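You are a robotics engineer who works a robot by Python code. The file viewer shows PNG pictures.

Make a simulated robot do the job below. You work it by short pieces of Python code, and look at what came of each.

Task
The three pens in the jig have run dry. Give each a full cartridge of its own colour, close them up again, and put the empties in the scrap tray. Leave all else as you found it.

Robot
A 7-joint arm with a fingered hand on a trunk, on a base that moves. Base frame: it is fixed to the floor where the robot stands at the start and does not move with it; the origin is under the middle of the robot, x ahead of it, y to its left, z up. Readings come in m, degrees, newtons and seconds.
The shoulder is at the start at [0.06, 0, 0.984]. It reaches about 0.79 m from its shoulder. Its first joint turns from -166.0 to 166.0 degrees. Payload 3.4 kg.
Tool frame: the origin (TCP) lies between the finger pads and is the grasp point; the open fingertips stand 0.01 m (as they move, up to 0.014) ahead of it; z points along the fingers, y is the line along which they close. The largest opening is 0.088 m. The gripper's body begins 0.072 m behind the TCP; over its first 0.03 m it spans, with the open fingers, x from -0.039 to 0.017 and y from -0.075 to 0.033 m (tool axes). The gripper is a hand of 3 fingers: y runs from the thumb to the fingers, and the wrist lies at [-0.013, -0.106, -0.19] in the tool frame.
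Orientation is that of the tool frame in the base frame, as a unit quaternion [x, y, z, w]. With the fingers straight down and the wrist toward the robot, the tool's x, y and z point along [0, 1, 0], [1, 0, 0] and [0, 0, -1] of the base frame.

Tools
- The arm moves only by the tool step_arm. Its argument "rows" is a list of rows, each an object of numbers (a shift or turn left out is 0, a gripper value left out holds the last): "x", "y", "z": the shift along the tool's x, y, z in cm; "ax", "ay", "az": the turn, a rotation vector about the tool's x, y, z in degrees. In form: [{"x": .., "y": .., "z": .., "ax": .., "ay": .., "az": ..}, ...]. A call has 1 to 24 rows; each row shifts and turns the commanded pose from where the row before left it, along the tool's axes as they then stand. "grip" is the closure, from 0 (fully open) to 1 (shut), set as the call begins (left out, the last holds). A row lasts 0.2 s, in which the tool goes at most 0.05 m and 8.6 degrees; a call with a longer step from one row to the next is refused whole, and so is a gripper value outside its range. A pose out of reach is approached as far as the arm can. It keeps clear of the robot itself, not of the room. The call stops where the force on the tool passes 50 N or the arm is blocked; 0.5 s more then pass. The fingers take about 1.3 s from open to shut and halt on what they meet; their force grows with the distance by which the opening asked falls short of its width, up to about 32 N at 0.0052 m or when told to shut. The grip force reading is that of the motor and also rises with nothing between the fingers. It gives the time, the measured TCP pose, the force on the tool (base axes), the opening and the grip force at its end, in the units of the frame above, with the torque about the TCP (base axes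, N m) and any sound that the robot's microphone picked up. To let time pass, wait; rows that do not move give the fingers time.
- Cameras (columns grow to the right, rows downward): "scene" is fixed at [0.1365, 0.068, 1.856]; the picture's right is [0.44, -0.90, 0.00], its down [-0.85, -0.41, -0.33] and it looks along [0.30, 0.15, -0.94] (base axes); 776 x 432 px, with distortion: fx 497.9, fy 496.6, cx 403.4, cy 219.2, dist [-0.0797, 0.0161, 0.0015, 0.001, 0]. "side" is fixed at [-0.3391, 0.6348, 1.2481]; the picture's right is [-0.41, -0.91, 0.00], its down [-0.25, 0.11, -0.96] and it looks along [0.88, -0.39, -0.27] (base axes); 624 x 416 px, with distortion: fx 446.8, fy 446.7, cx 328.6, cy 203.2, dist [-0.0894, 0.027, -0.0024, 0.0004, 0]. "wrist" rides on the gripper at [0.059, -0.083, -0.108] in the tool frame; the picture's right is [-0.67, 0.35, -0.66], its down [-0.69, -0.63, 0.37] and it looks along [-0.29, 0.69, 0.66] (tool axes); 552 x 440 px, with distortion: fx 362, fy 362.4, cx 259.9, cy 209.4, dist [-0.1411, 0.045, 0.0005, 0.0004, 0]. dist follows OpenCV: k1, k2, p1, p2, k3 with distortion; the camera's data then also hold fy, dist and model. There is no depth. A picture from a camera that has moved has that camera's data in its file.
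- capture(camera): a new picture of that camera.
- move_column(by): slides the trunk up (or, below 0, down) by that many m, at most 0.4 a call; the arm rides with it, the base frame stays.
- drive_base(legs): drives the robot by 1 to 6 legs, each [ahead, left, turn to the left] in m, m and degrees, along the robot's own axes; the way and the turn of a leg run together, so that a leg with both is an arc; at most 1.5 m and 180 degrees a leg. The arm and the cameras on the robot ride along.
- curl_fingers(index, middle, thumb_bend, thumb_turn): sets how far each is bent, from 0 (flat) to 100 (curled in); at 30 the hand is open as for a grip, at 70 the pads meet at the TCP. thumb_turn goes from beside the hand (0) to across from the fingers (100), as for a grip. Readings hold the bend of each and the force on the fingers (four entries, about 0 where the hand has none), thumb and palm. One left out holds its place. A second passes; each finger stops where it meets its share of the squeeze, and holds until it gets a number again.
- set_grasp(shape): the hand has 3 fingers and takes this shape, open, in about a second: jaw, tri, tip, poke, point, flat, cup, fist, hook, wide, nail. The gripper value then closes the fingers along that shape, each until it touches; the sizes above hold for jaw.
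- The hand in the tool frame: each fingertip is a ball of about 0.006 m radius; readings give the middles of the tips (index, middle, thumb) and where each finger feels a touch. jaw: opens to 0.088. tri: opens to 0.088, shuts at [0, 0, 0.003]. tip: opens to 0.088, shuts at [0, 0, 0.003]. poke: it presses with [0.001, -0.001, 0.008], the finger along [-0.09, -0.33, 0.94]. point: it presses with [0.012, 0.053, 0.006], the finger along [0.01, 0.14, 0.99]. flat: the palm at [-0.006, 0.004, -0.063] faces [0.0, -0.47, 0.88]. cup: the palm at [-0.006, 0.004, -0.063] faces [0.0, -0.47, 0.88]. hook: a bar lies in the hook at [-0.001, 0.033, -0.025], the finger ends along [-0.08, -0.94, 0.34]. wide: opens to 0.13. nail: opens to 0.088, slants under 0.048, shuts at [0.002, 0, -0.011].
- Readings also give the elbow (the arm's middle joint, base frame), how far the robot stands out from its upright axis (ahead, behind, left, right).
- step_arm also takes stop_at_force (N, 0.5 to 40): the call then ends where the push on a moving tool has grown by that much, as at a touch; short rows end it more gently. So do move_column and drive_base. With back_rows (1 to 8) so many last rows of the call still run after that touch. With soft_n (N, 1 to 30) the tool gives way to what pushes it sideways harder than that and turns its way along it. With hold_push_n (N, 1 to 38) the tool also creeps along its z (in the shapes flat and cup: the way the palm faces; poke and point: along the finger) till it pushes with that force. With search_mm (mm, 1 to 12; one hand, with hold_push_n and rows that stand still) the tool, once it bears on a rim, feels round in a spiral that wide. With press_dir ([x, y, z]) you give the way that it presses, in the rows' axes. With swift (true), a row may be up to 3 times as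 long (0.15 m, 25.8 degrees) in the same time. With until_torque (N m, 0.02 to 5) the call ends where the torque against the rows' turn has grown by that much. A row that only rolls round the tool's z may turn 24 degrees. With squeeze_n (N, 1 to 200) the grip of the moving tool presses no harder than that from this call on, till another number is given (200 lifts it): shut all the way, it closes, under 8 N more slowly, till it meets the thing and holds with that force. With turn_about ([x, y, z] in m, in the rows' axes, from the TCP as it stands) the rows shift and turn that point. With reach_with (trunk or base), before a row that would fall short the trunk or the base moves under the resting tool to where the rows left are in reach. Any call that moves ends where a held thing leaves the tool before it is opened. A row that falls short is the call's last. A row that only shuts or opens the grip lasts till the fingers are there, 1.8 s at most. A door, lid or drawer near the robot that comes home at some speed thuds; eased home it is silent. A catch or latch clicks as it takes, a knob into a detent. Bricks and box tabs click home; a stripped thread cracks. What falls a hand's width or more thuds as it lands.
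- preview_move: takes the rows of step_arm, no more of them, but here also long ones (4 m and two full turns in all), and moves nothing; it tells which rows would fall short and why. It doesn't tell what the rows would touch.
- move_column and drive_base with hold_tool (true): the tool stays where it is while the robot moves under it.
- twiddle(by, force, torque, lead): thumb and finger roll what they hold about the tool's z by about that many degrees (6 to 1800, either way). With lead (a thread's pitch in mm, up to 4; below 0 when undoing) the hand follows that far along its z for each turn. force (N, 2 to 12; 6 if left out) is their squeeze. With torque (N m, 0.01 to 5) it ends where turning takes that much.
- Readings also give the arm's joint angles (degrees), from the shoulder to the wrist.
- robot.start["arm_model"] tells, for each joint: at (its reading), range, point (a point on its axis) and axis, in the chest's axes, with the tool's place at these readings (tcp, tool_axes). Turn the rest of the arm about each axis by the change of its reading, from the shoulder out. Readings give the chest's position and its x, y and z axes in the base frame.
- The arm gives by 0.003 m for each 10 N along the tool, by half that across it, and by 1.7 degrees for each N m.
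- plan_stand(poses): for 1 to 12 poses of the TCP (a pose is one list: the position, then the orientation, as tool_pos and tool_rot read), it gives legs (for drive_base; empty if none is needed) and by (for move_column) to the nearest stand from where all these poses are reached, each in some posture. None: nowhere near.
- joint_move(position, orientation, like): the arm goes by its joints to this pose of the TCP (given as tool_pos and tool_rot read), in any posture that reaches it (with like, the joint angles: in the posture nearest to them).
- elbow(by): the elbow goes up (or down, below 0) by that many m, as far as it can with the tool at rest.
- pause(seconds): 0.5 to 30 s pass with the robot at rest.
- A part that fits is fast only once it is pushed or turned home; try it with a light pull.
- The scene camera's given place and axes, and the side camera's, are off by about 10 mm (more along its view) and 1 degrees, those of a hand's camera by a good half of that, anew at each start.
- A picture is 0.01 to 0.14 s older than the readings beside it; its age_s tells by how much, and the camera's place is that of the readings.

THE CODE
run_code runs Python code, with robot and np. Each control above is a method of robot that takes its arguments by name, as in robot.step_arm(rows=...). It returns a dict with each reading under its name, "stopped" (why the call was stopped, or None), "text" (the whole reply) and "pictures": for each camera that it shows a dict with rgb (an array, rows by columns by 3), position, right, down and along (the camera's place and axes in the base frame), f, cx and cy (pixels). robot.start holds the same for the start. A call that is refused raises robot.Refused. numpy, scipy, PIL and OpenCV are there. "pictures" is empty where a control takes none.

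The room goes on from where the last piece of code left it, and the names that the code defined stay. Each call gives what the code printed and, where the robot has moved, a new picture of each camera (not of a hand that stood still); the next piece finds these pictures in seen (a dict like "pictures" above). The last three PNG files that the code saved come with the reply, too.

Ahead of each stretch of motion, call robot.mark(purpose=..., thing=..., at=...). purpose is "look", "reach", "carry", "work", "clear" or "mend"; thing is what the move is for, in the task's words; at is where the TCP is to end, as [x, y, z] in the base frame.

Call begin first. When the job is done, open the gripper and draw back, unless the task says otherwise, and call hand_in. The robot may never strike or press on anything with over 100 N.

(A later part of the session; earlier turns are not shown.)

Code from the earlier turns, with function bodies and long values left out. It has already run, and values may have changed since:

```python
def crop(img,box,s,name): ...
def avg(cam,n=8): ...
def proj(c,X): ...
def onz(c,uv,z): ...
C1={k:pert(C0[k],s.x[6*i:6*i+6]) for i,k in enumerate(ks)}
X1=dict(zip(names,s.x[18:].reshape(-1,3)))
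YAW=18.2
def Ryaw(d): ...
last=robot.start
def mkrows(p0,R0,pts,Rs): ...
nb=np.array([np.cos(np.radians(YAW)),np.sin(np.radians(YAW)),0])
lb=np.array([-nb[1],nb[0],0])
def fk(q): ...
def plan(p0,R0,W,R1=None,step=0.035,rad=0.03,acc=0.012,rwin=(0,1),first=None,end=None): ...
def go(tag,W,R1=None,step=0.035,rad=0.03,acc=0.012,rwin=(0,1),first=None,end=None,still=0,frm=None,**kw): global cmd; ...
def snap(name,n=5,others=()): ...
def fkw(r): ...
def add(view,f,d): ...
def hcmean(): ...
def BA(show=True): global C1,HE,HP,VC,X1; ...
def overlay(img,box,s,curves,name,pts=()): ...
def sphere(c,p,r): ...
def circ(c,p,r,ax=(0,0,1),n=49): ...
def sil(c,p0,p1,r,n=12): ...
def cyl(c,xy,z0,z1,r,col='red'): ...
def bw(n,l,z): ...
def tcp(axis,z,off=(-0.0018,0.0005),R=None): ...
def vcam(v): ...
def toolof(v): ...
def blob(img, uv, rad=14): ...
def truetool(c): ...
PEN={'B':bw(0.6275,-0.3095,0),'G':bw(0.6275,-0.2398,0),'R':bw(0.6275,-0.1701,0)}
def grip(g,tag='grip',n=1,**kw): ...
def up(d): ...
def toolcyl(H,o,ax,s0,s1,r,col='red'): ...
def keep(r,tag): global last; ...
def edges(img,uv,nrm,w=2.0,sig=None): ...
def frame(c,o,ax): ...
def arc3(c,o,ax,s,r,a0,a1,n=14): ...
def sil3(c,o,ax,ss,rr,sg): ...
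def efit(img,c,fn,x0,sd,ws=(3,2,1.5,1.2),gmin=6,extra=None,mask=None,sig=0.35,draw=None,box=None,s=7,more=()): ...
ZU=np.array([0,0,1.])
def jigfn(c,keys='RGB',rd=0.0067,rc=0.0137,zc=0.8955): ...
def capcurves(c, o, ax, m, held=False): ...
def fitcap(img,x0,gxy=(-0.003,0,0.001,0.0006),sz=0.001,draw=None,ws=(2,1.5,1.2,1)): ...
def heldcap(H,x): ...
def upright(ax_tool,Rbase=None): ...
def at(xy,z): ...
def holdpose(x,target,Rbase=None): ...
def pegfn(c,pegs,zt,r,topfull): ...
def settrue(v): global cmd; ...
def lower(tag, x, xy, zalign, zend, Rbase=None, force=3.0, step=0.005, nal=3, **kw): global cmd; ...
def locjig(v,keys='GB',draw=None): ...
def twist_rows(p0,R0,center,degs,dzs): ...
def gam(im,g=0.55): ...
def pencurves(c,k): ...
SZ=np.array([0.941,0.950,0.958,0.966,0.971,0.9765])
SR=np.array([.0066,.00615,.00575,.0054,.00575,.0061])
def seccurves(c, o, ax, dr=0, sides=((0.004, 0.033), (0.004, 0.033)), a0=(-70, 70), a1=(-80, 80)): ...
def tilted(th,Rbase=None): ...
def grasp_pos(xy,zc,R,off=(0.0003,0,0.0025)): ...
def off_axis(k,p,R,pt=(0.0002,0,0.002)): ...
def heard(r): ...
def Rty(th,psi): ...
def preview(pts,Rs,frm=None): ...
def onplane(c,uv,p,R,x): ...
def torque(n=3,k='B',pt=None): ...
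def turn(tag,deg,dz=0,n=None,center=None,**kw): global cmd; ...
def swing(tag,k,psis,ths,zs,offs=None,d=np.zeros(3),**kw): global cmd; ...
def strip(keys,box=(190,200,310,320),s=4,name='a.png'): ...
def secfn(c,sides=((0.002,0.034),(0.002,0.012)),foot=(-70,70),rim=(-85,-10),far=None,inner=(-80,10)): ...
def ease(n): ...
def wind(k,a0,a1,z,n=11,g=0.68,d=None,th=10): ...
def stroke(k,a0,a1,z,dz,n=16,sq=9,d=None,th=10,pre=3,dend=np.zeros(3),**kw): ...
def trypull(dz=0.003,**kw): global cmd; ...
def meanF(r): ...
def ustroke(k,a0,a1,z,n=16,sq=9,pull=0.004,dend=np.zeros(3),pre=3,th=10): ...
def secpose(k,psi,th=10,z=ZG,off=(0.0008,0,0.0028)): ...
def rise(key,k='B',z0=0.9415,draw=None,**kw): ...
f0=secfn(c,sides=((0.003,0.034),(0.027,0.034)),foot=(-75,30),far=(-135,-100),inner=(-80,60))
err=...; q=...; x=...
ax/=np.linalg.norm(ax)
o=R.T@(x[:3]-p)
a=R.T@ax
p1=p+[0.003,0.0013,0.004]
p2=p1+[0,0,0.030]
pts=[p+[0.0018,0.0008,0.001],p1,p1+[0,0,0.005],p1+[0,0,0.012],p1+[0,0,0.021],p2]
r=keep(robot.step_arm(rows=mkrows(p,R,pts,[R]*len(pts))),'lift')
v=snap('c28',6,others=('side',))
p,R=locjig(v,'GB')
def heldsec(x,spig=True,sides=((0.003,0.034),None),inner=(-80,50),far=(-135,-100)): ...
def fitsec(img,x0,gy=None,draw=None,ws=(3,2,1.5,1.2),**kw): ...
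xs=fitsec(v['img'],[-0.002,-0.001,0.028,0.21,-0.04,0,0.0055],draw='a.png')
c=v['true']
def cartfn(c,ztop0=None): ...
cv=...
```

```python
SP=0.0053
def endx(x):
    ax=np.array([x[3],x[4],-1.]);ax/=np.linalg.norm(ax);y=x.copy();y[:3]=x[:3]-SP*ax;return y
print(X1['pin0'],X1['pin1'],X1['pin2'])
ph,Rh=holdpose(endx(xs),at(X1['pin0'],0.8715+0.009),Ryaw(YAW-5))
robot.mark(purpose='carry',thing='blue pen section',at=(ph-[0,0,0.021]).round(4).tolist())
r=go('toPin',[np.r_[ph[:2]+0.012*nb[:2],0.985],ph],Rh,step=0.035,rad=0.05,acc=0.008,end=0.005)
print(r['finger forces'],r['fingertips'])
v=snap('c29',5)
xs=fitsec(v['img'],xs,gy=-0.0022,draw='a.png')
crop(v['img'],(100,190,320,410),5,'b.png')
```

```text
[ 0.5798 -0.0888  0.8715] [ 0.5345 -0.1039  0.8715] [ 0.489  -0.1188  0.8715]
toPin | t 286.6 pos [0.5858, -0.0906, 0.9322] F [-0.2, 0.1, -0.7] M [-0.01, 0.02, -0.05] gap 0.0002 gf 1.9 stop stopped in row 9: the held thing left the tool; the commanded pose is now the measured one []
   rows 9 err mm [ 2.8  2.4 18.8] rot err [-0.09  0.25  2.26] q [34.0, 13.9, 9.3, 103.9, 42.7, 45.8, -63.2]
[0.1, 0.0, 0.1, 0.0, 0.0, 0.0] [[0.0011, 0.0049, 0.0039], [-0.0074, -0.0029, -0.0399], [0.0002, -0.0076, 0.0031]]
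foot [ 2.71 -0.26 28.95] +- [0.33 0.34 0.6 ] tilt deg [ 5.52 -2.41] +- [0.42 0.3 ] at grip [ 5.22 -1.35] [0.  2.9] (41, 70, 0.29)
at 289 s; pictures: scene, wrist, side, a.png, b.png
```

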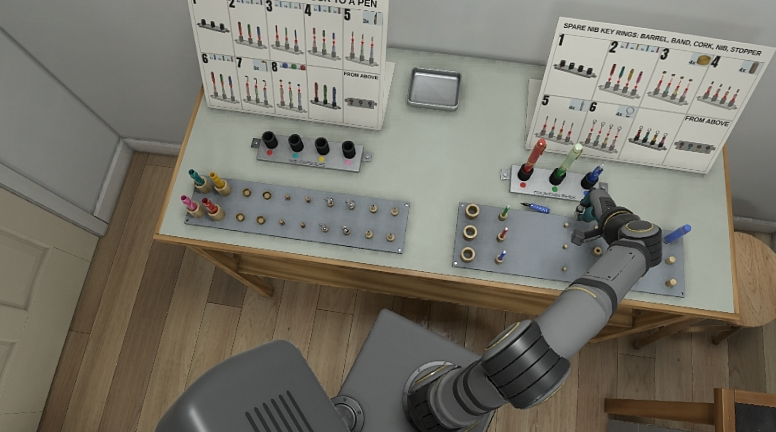

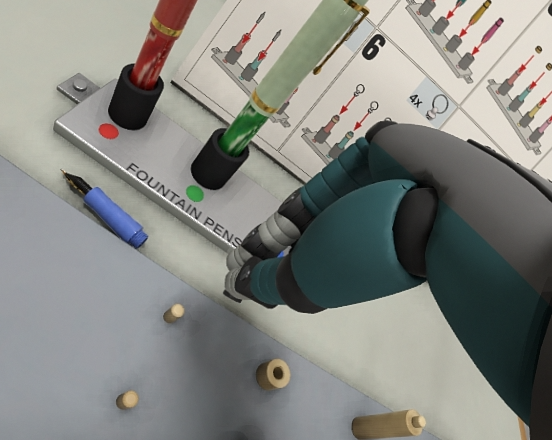

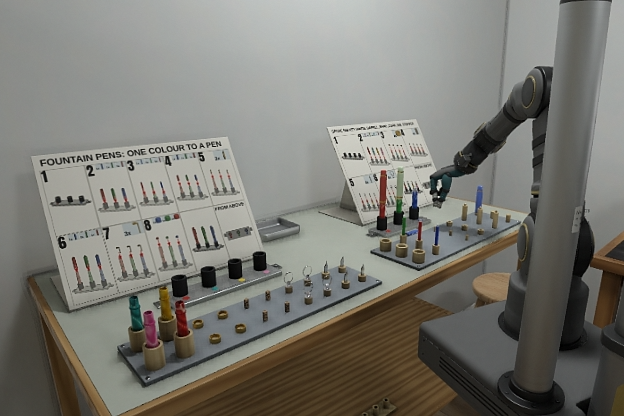

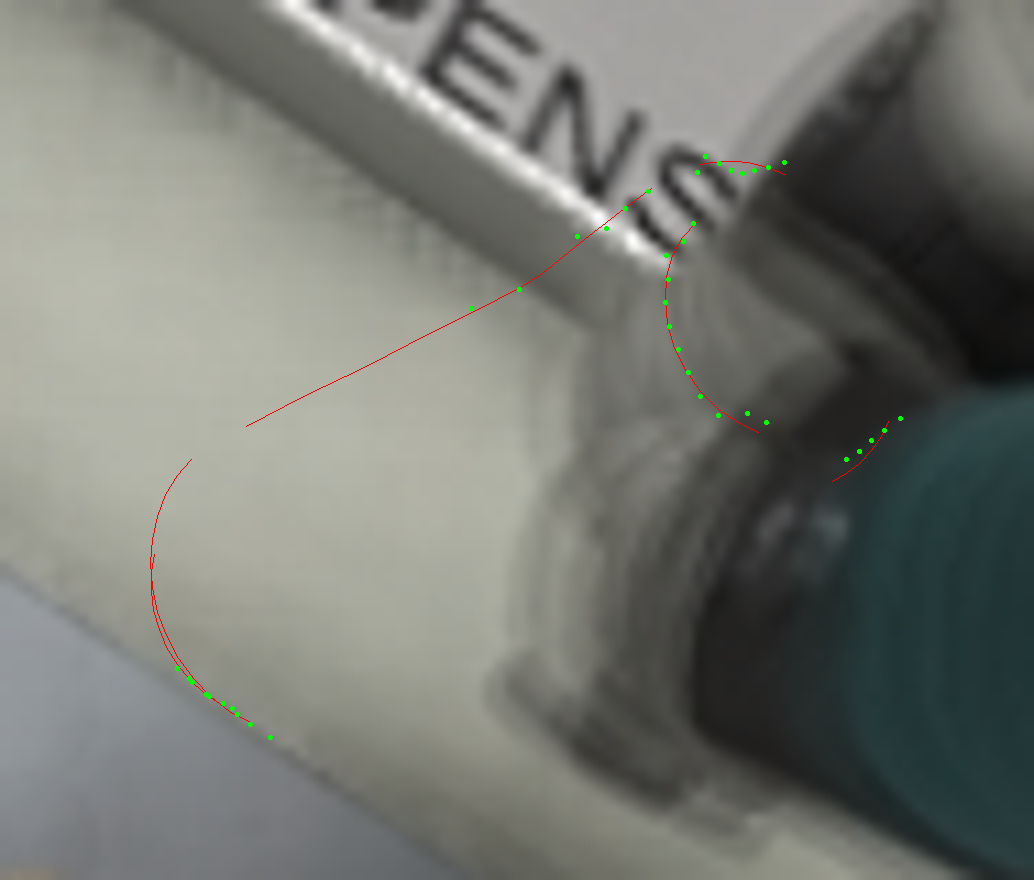

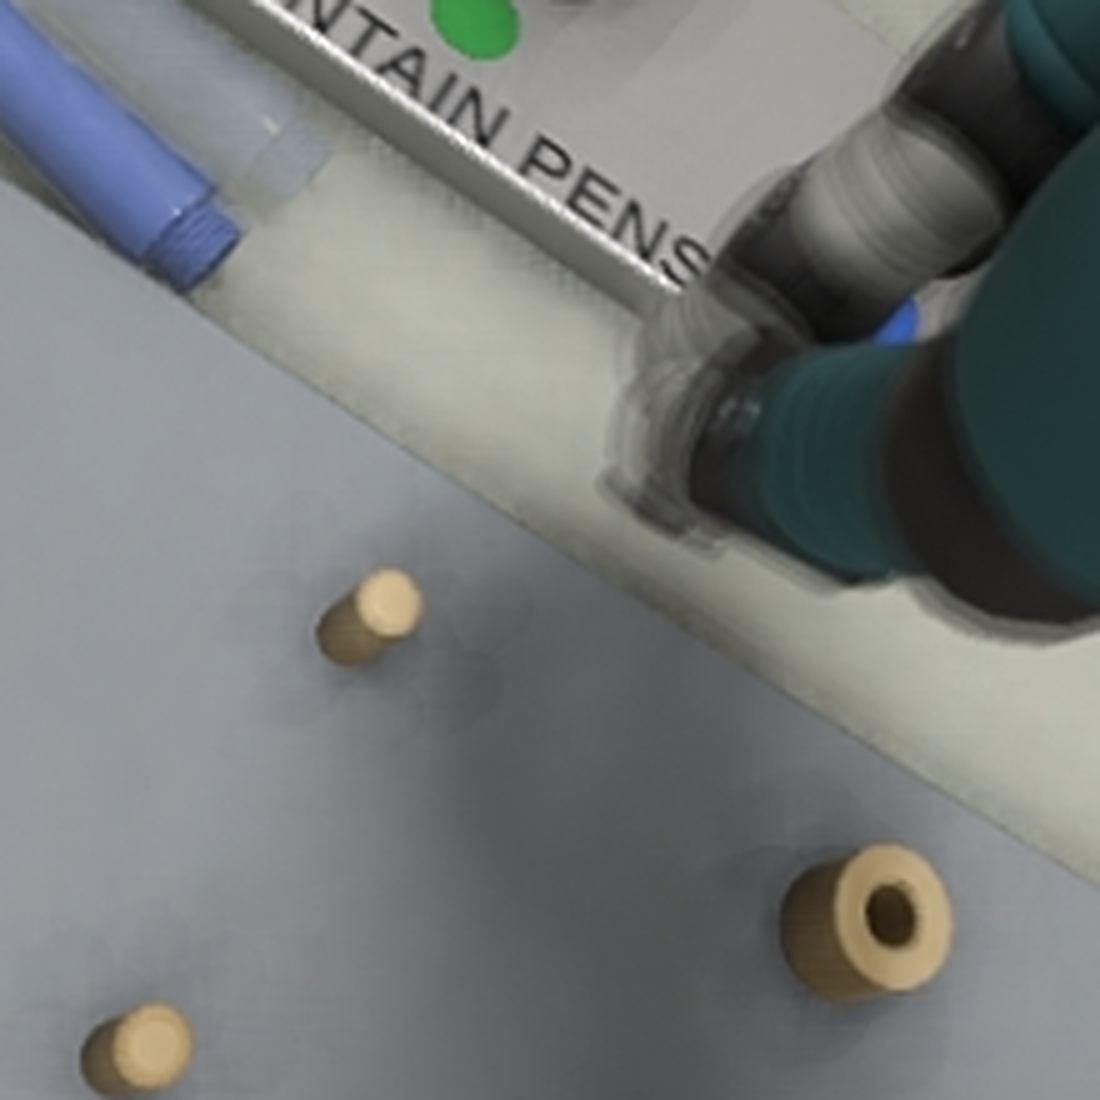

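```python
v=snap('c30',6,others=('side','scene'));p,R=locjig(v,'GR');c=v['true']
crop(v['img'],(40,140,200,280),7,'a.png')
print(X1.keys())
def nl(P): P=np.array(P,float);return np.round([P[...,:2]@nb[:2],P[...,:2]@lb[:2]],4)
```

```text
loc [ 0.17  0.08 -0.09  0.1  -0.01] (96, 96, 0.07) true [ 0.5849 -0.0921  0.9327] true-cmd [-0.92 -1.5   0.45] [ 0.02 -0.11  0.08]
dict_keys(['scrFL', 'scrFR', 'scrBR', 'pin0', 'pin1', 'pin2', 'nib0', 'nib1', 'nib2', 'tall0', 'tall1', 'tall2', 'peg0', 'peg1', 'peg2', 'cup0', 'cup1', 'cup2', 'cartG', 'cartR', 'cartB', 'penR', 'penG', 'penB', 'dotR', 'dotB', 'jsR', 'dotG', 'cardA', 'cardB', 'cardC', 'jigFR'])
at 294 s; pictures: a.png
```

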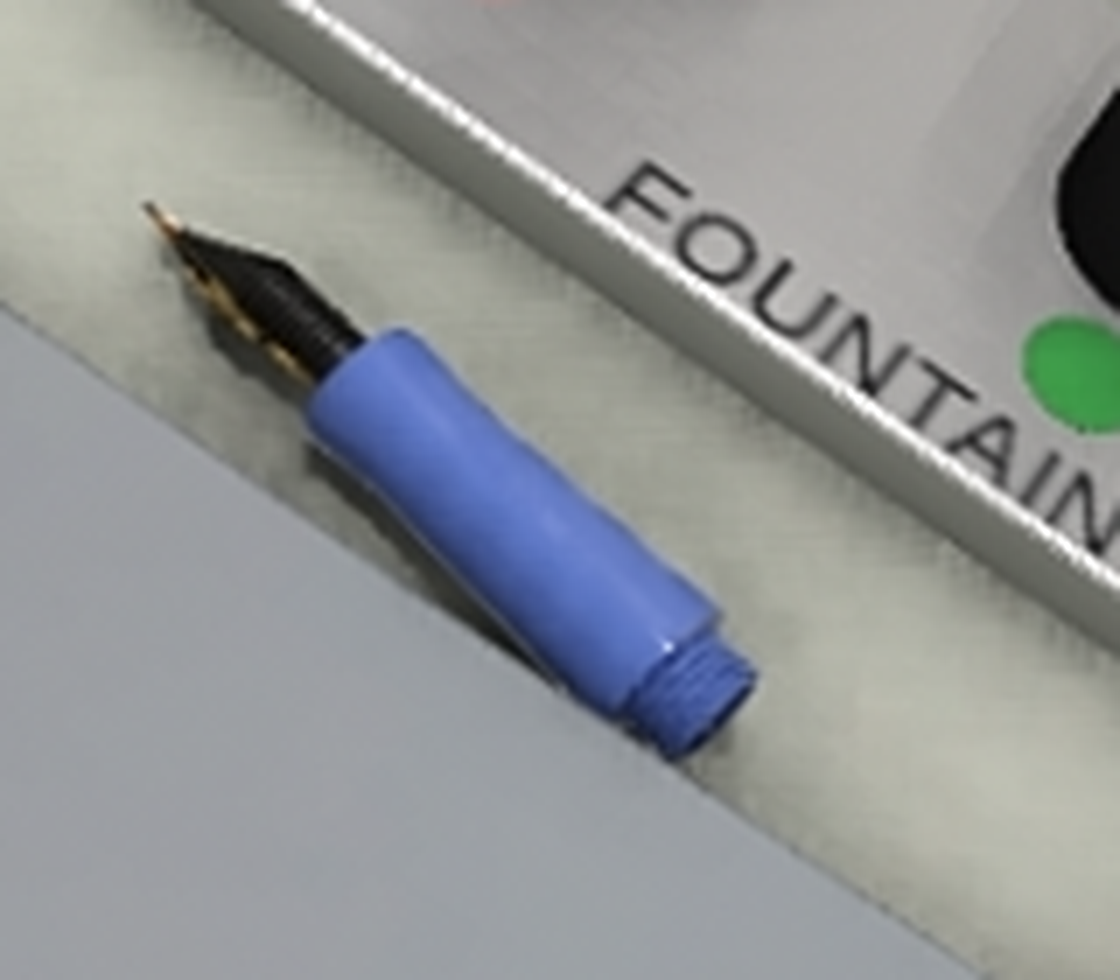

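```python
def px(u,w,box=(40,140),s=7): return np.array([box[0]+u/s-.5,box[1]+w/s-.5])
print('tray edge',nl(onz(c,[px(0,298),px(550,675),px(990,978)],0.859)))
print('jig edge top',nl(onz(c,[px(290,8),px(700,295),px(1118,585)],0.8611)))
print('jig edge foot',nl(onz(c,[px(190,5),px(600,295),px(1118,655)],0.852)))
ZTB=0.852
def lyfn(x):
    o=np.r_[x[:2],x[3]+0.0066];ax=np.array([np.cos(x[2]),np.sin(x[2]),-0.014])
    ss=np.linspace(0.002,0.034,16);rr=np.interp(ss,SZ-0.941,SR)
    return [sil3(c,o,ax,ss,rr,-1),sil3(c,o,ax,ss,rr,1),arc3(c,o,ax,0,.0066,-60,60),arc3(c,o,ax,0.0355,.006,-60,60),arc3(c,o,ax,-x[4],x[5],-50,50),sil3(c,o,ax,np.linspace(-.004,-.002,3),x[5],1),sil3(c,o,ax,np.linspace(-.004,-.002,3),x[5],-1)]
a_=onz(c,[px(668,665)],0.8586)[0];b_=onz(c,[px(362,375)],0.8582)[0];print(nl(a_),nl(b_),np.linalg.norm(a_-b_))
xl,err,q=efit(v['img'],c,lyfn,[a_[0],a_[1],np.arctan2(*(b_-a_)[1::-1]),0.852,0.0055,0.0052],[.002,.002,.05,.0005,.001,.0004],draw='a.png')
print(nl(xl[:2]),np.degrees(xl[2])-YAW,xl[3:],q)
```

```text
tray edge [[ 0.5463  0.5467  0.5461]
 [-0.1656 -0.2179 -0.2614]]
jig edge top [[ 0.5849  0.5855  0.586 ]
 [-0.1636 -0.2074 -0.2532]]
jig edge foot [[ 0.5856  0.5859  0.5862]
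 [-0.1541 -0.1992 -0.2576]]
[ 0.5539 -0.2249] [ 0.5603 -0.1902] 0.03530017765444456
[ 0.5529 -0.2251] 79.24475308213326 [0.8523 0.007  0.0053] (80, 80, 0.3)
at 294 s; pictures: a.png
```

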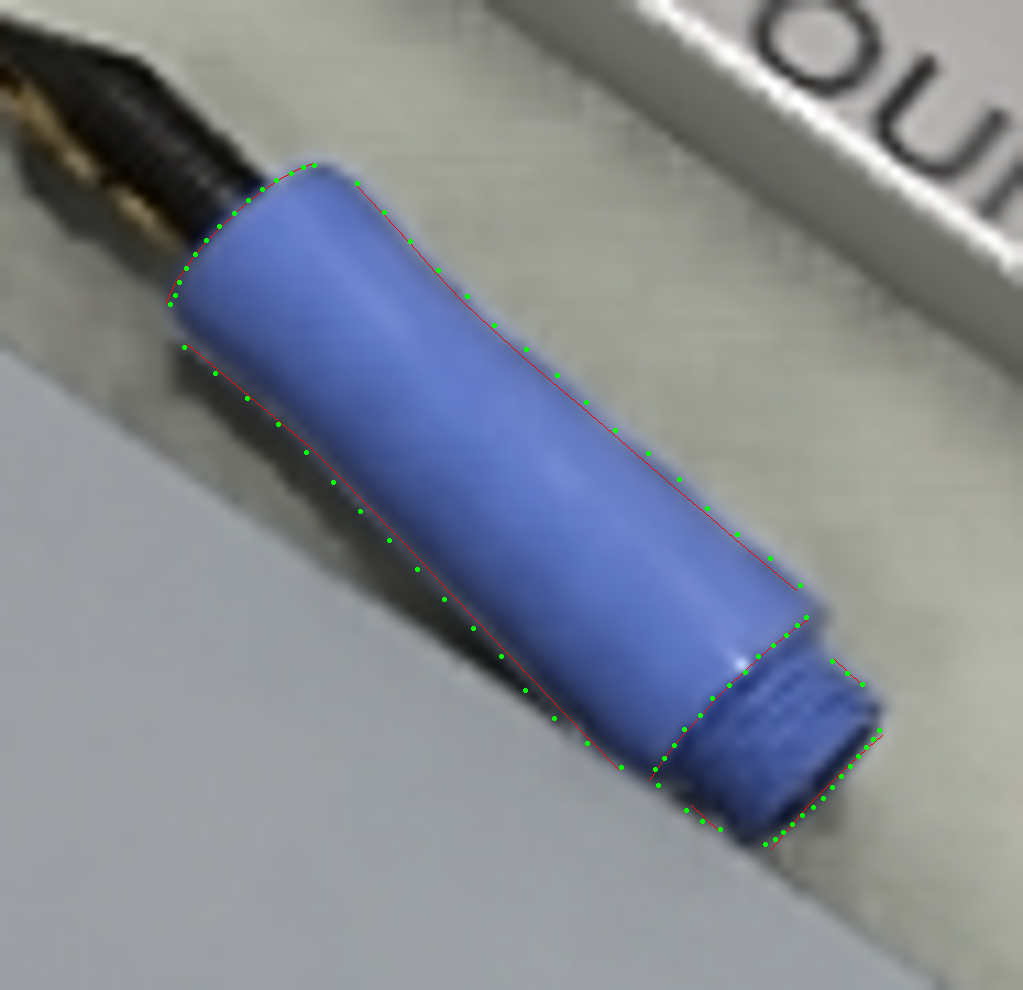

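```python
for k in ('scrFL','scrFR','scrBR','cardA','cardB','cardC'): print(k,nl(X1[k]),X1[k][2])
cmd=list(truetool(v['true']))
R0p=Ryaw(YAW)
VOFF=np.array([-0.002,-0.0005,0.0028])
pc=grasp_pos(PEN['B'],0.9497,R0p,VOFF)
robot.mark(purpose='reach',thing='empty blue cartridge',at=pc.round(4).tolist())
r=keep(robot.set_grasp(shape='jaw'),'jaw')
r=go('toEmpty',[cmd[0]+[0.01,0,0.04],pc+[0,0,0.034],pc+[0,0,0.002]],R0p,step=0.03,rad=0.035,acc=0.009,end=0.005,grip=0.64,squeeze_n=3)
v=snap('c31',5);p,R=locjig(v,'GB');c=v['true'];print('off tool',(R.T@(at(PEN['B'],0.9497)-p)*1000).round(1))
cv=[(circ(c,at(PEN['B'],0.941),.0066),'red'),(circ(c,at(PEN['B'],0.9535),.0036),'lime'),(circ(c,at(PEN['B'],0.9595),.0022),'cyan')]
overlay(v['img'],(190,210,300,320),9,cv,'b.png')
```

```text
scrFL [ 0.4103 -0.0439] 0.8584967962209241
scrFR [ 0.4114 -0.5167] 0.8584597106834718
scrBR [ 0.5406 -0.5154] 0.8585374019653427
cardA [ 0.7002 -0.1777] 0.86120368446771
cardB [ 0.6991 -0.2776] 0.863243792983409
cardC [ 0.7618 -0.278 ] 0.9765837064918202
jaw | t 294.6 pos [0.5858, -0.0916, 0.9323] F [0.2, -0.2, -1.2] M [0.03, 0.0, 0.0] gap 0.08 gf 0.0 stop None []
toEmpty | t 296.9 pos [0.6944, -0.0938, 0.9526] F [0.0, -1.1, 0.1] M [-0.02, 0.0, 0.0] gap 0.0321 gf 0.0 stop None []
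   rows 8 err mm [ 1.8  2.2 -1.9] rot err [ 0.04  0.25 -0.22] q [21.8, 31.5, 6.8, 73.1, 23.1, 46.8, -46.6]
loc [ 0.27  0.76 -0.89  0.03  0.01] (96, 96, 0.08) true [ 0.6925 -0.0955  0.9536] true-cmd [-0.17  0.46 -0.89] [ 0.08  0.14 -0.09]
off tool [-2.5 -0.5  3.9]
at 297 s; pictures: scene, wrist, side, b.png
```

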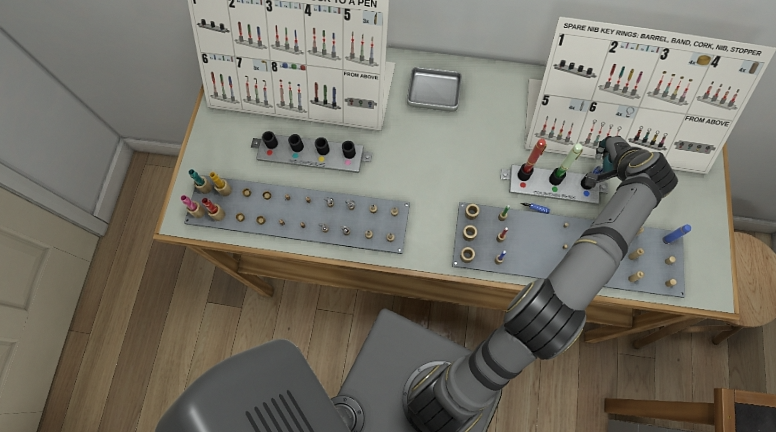

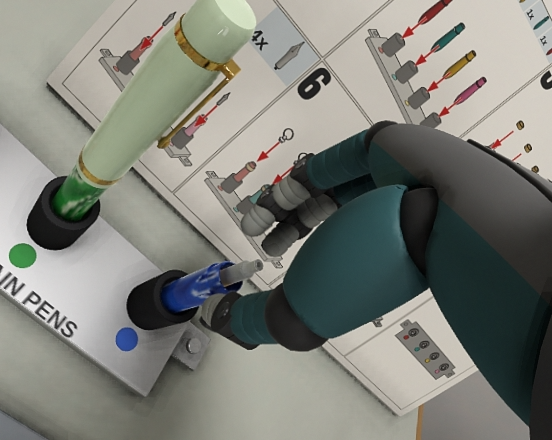

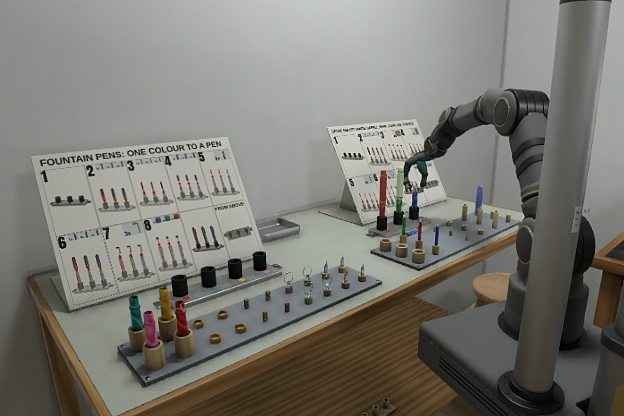

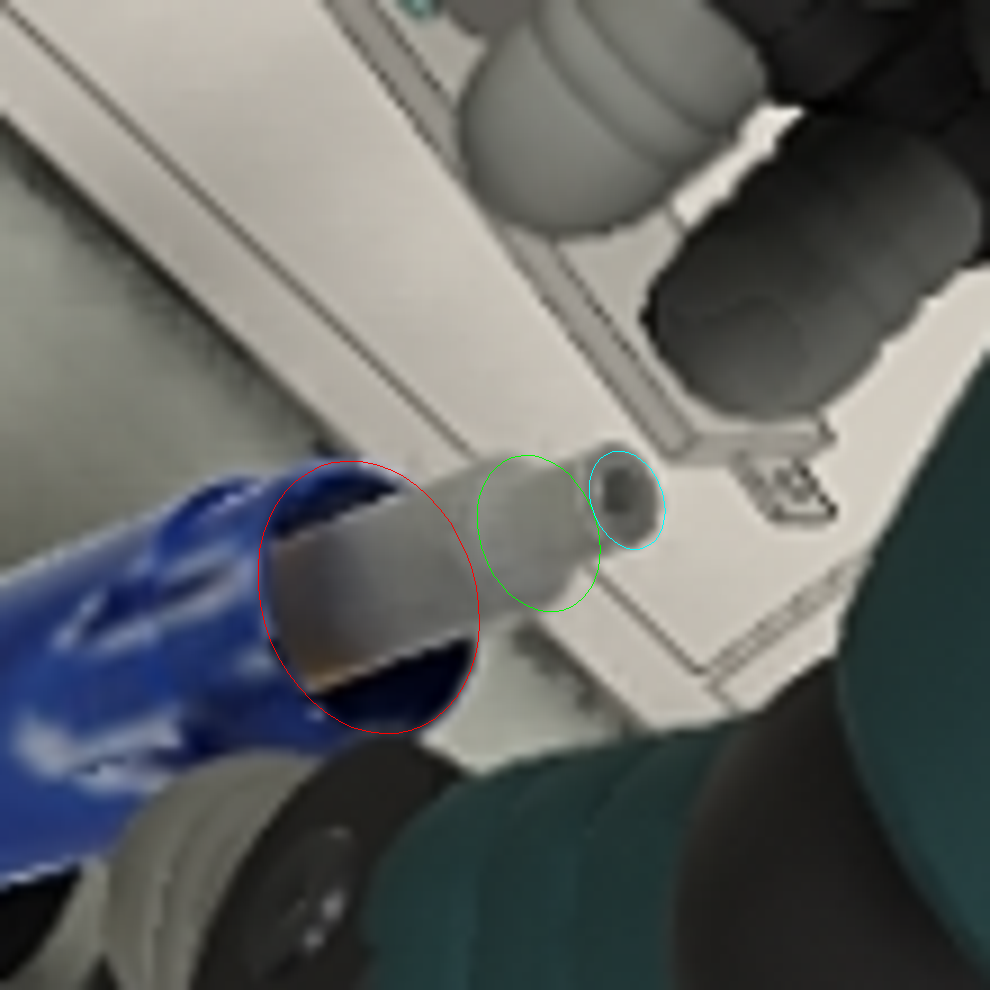

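```python
p0,R0=cmd;p1=p0+[0,0,-0.002]-0.0004*lb
robot.mark(purpose='reach',thing='empty blue cartridge',at=p1.round(4).tolist())
r=keep(robot.step_arm(rows=mkrows(p0,R0,[p1],[R0])+[dict(x=0)]*7,grip=1,squeeze_n=3),'grip');cmd=[p1,R0]
print(r['fingertips'],r['finger forces'],r.get('touch'))
v=snap('c32',4);p,R=locjig(v,'GB')
strip(['c31','c32'],box=(190,200,320,330),s=6)
```

```text
grip | t 299.0 pos [0.6934, -0.0953, 0.9509] F [-2.8, 0.7, -1.0] M [0.04, -0.03, -0.02] gap 0.0 gf 3.5 stop None ['mean force: [-0.64, 0.18, 0.13]']
[[0.0057, 0.0, 0.003], [-0.0089, 0.006, 0.0037], [-0.0002, -0.0067, 0.004]] [2.0, 0.8, 0.0, 0.0, 4.0, 0.0] [[0.0022, 0.0003, 0.0038], [-0.0056, 0.0031, 0.0031], [0.0001, -0.0019, 0.0032]]
loc [0.57 1.04 0.54 0.04 0.03] (96, 96, 0.11) true [ 0.6919 -0.0962  0.952 ] true-cmd [-0.81  0.17 -0.48] [0.04 0.13 0.01]
at 299 s; pictures: scene, wrist, side, a.png
```

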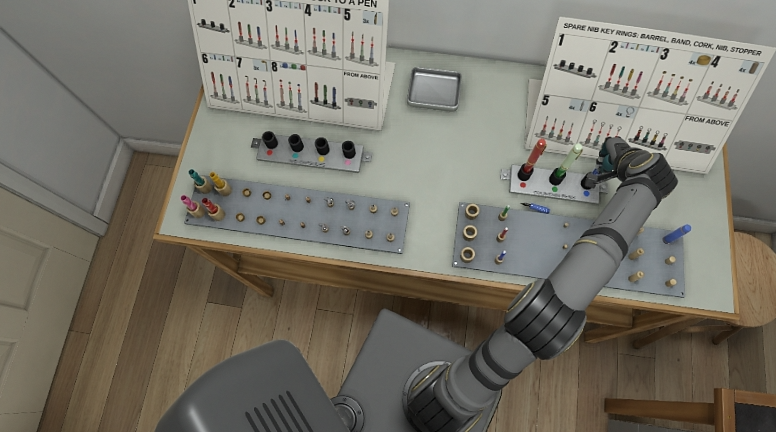

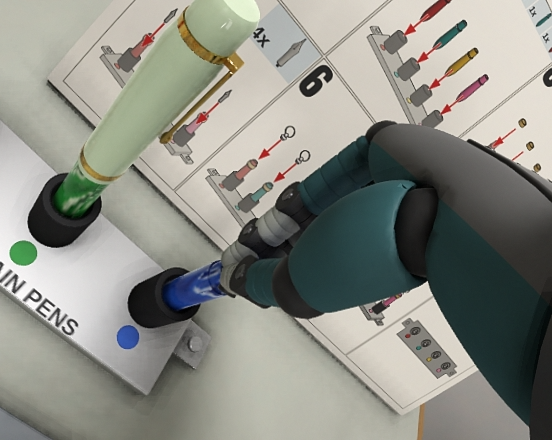

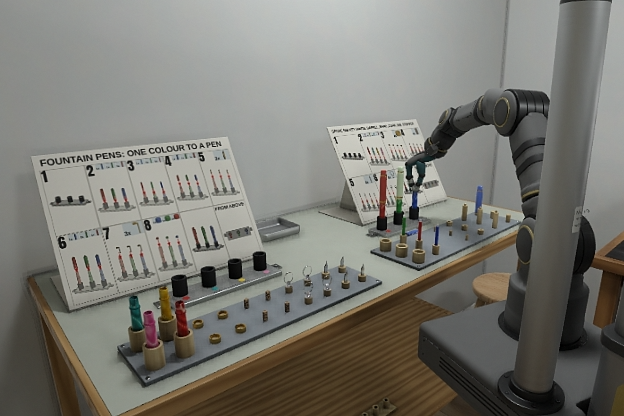

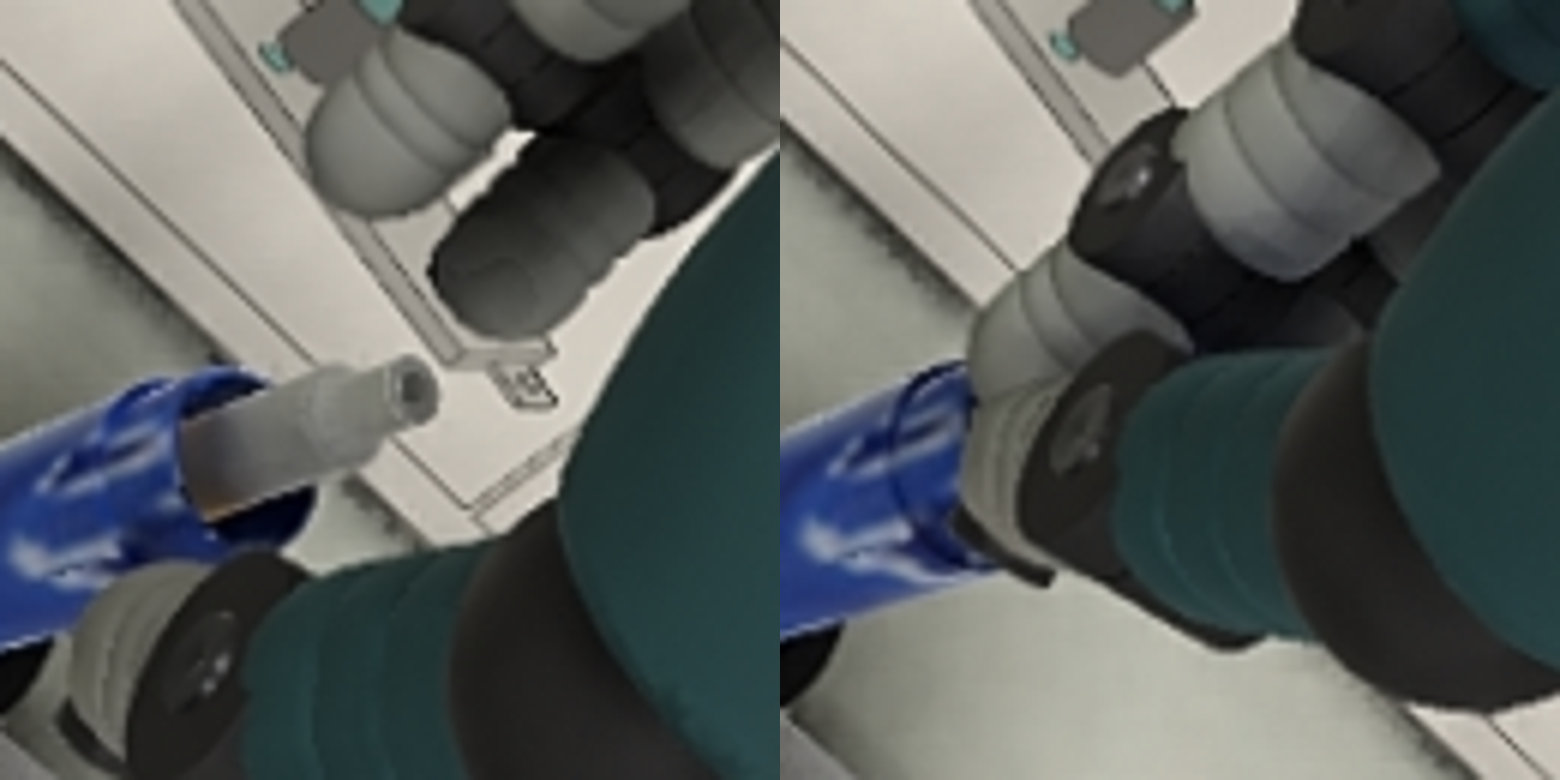

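```python
robot.mark(purpose='carry',thing='empty blue cartridge',at=[0.772,0.313,0.92])
p0,R0=cmd;pts=[p0+[0,0,d] for d in (0.002,0.005,0.009,0.015,0.022)]
r=keep(robot.step_arm(rows=mkrows(p0,R0,pts,[R0]*5)),'lift');cmd=[pts[-1],R0]
print(r['fingertips'],r['finger forces'],r.get('touch'))
v=snap('c33',4);p,R=locjig(v,'GB')
strip(['c32','c33'],box=(150,200,320,370),s=5)
```

```text
lift | t 300.7 pos [0.6945, -0.0954, 0.9734] F [-1.6, 0.3, -0.5] M [0.02, -0.03, 0.0] gap 0.0 gf 2.7 stop None []
[[0.0057, 0.0, 0.003], [-0.0089, 0.006, 0.0037], [0.0004, -0.0061, 0.0031]] [0.0, 1.9, 0.0, 0.1, 3.1, 0.1] [None, [-0.0042, 0.0047, 0.0026], [0.0001, -0.0006, 0.0036]]
loc [-0.42  0.8  -0.67  0.02  0.01] (93, 96, 0.08) true [ 0.6931 -0.0959  0.9745] true-cmd [ 0.34  0.42 -0.04] [-0.06  0.2  -0.22]
at 301 s; pictures: scene, wrist, side, a.png
```

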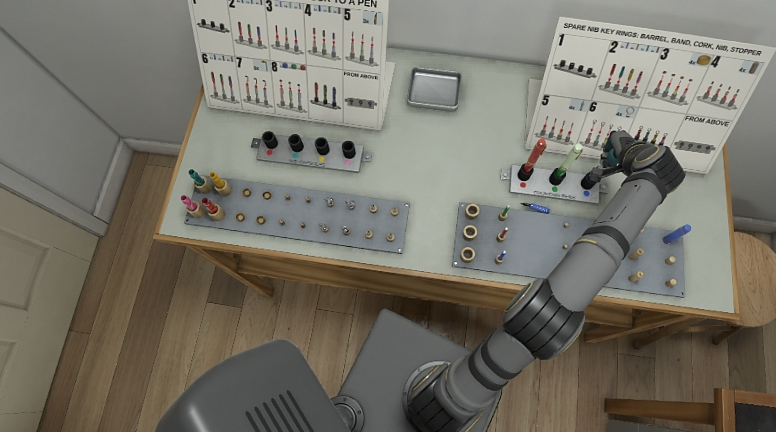

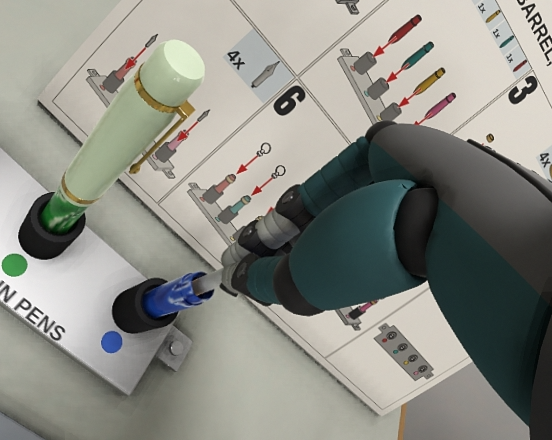

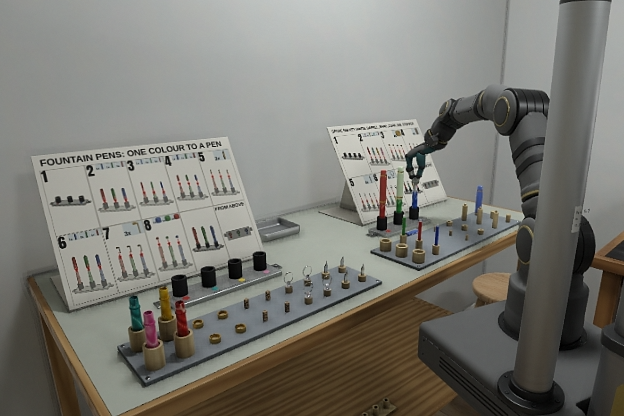

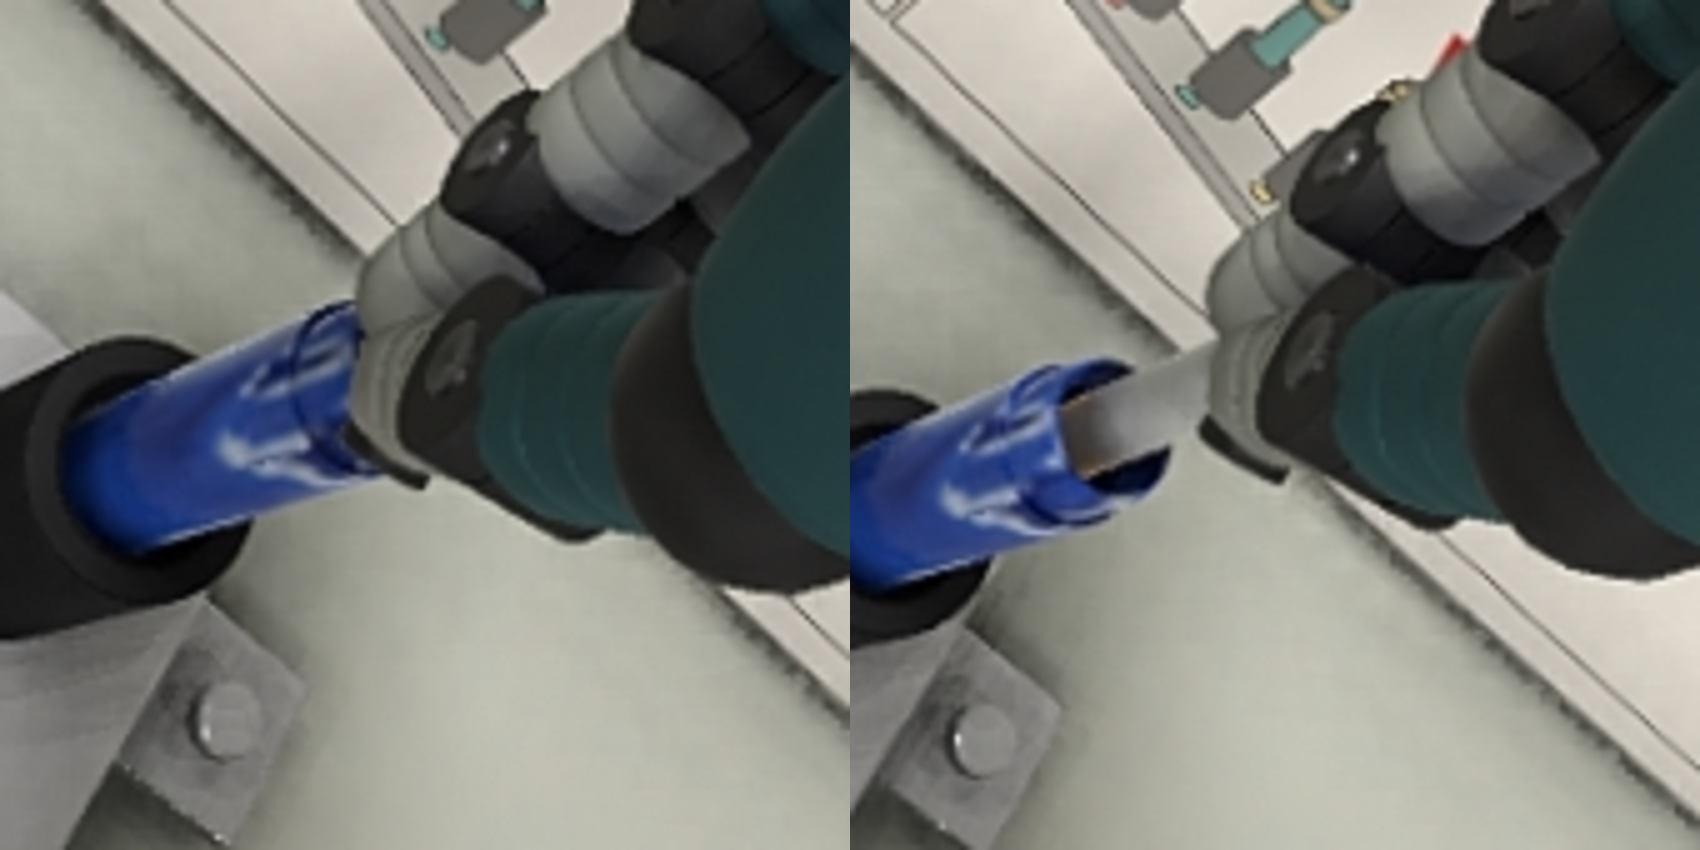

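```python
r=keep(robot.pause(seconds=2.5),'pause');print(r['fingertips'],r['finger forces'],r.get('touch'))
v=snap('c34',4);p,R=locjig(v,'GB')
strip(['c33','c34'],box=(175,245,255,325),s=10)
```

```text
pause | t 303.2 pos [0.6944, -0.0954, 0.9733] F [-0.7, -0.2, -0.6] M [0.02, -0.01, -0.02] gap 0.0 gf 3.3 stop None ['mean force: [-0.4, -0.13, -0.18]']
[[0.0057, 0.0, 0.003], [-0.0089, 0.006, 0.0037], [0.0004, -0.0061, 0.0031]] [0.0, 2.0, 0.0, 0.0, 3.2, 0.1] [None, [-0.0042, 0.0051, 0.0031], [-0.0005, -0.0013, 0.0032]]
loc [-0.46  0.81 -0.71  0.03 -0.  ] (93, 96, 0.07) true [ 0.693  -0.0959  0.9744] true-cmd [ 0.26  0.45 -0.12] [-0.05  0.21 -0.2 ]
at 303 s; pictures: scene, wrist, side, a.png
```

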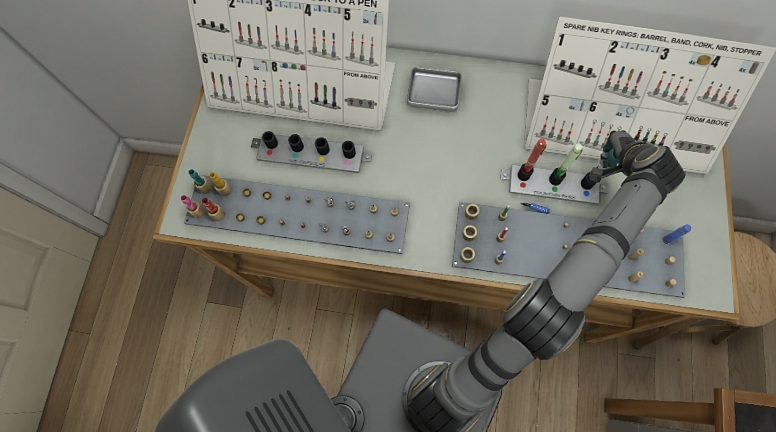

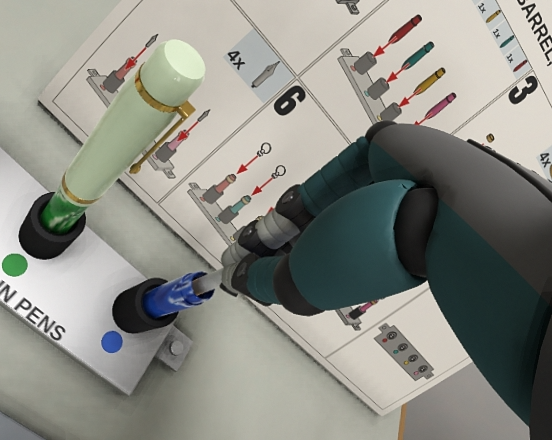

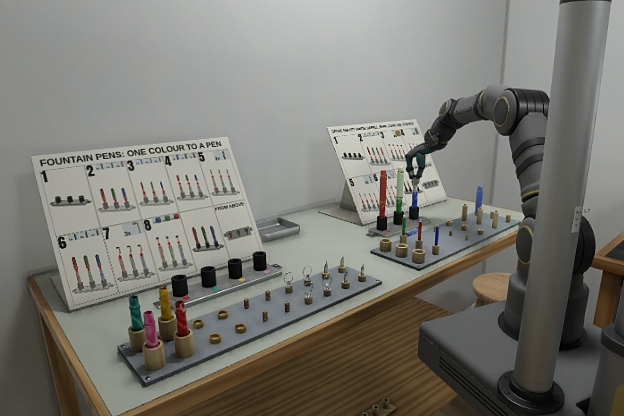

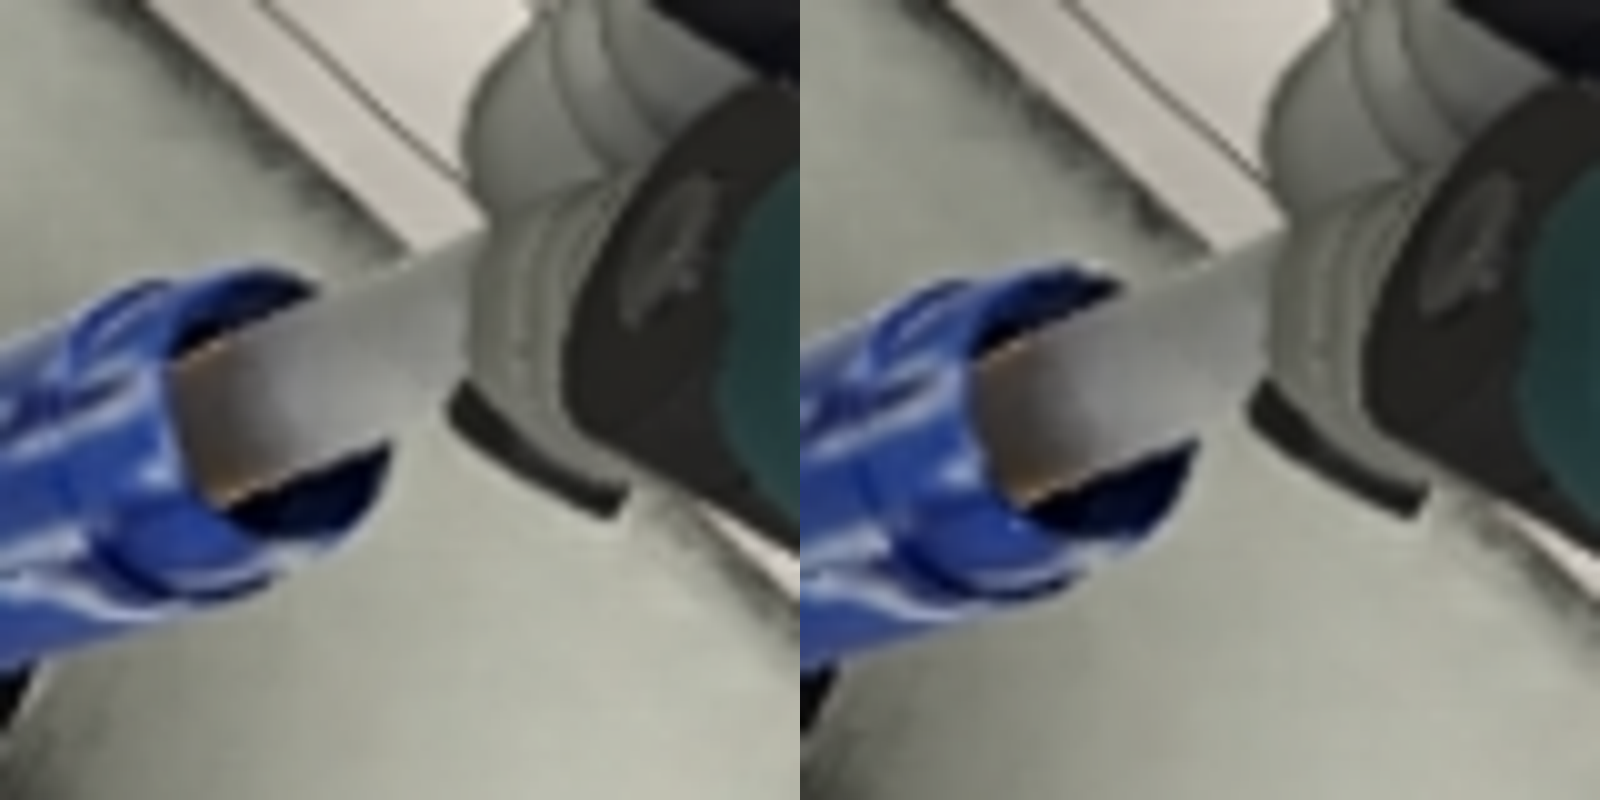

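```python
sc,_=avg('scene',10);sd,_=avg('side',10)
def rect(n0,n1,l0,l1,z): return np.array([bw(n0,l0,z),bw(n1,l0,z),bw(n1,l1,z),bw(n0,l1,z),bw(n0,l0,z)])
box=(395,55,475,125)
print(nl(onz(C1['scene'],[[407.5,104],[458.5,110],[461,71],[411,66.5]],0.872)))
cv=lambda c:[(proj(c,rect(0.787,0.875,0.0,0.112,0.872)),'red')]
overlay(sc,box,12,cv(C1['scene']),'a.png');overlay(sd,(245,205,315,250),14,cv(C1['side']),'b.png')
```

```text
[[ 0.7629  0.7637  0.8706  0.8663]
 [ 0.1059 -0.0115 -0.0062  0.1123]]
at 303 s; pictures: a.png, b.png
```

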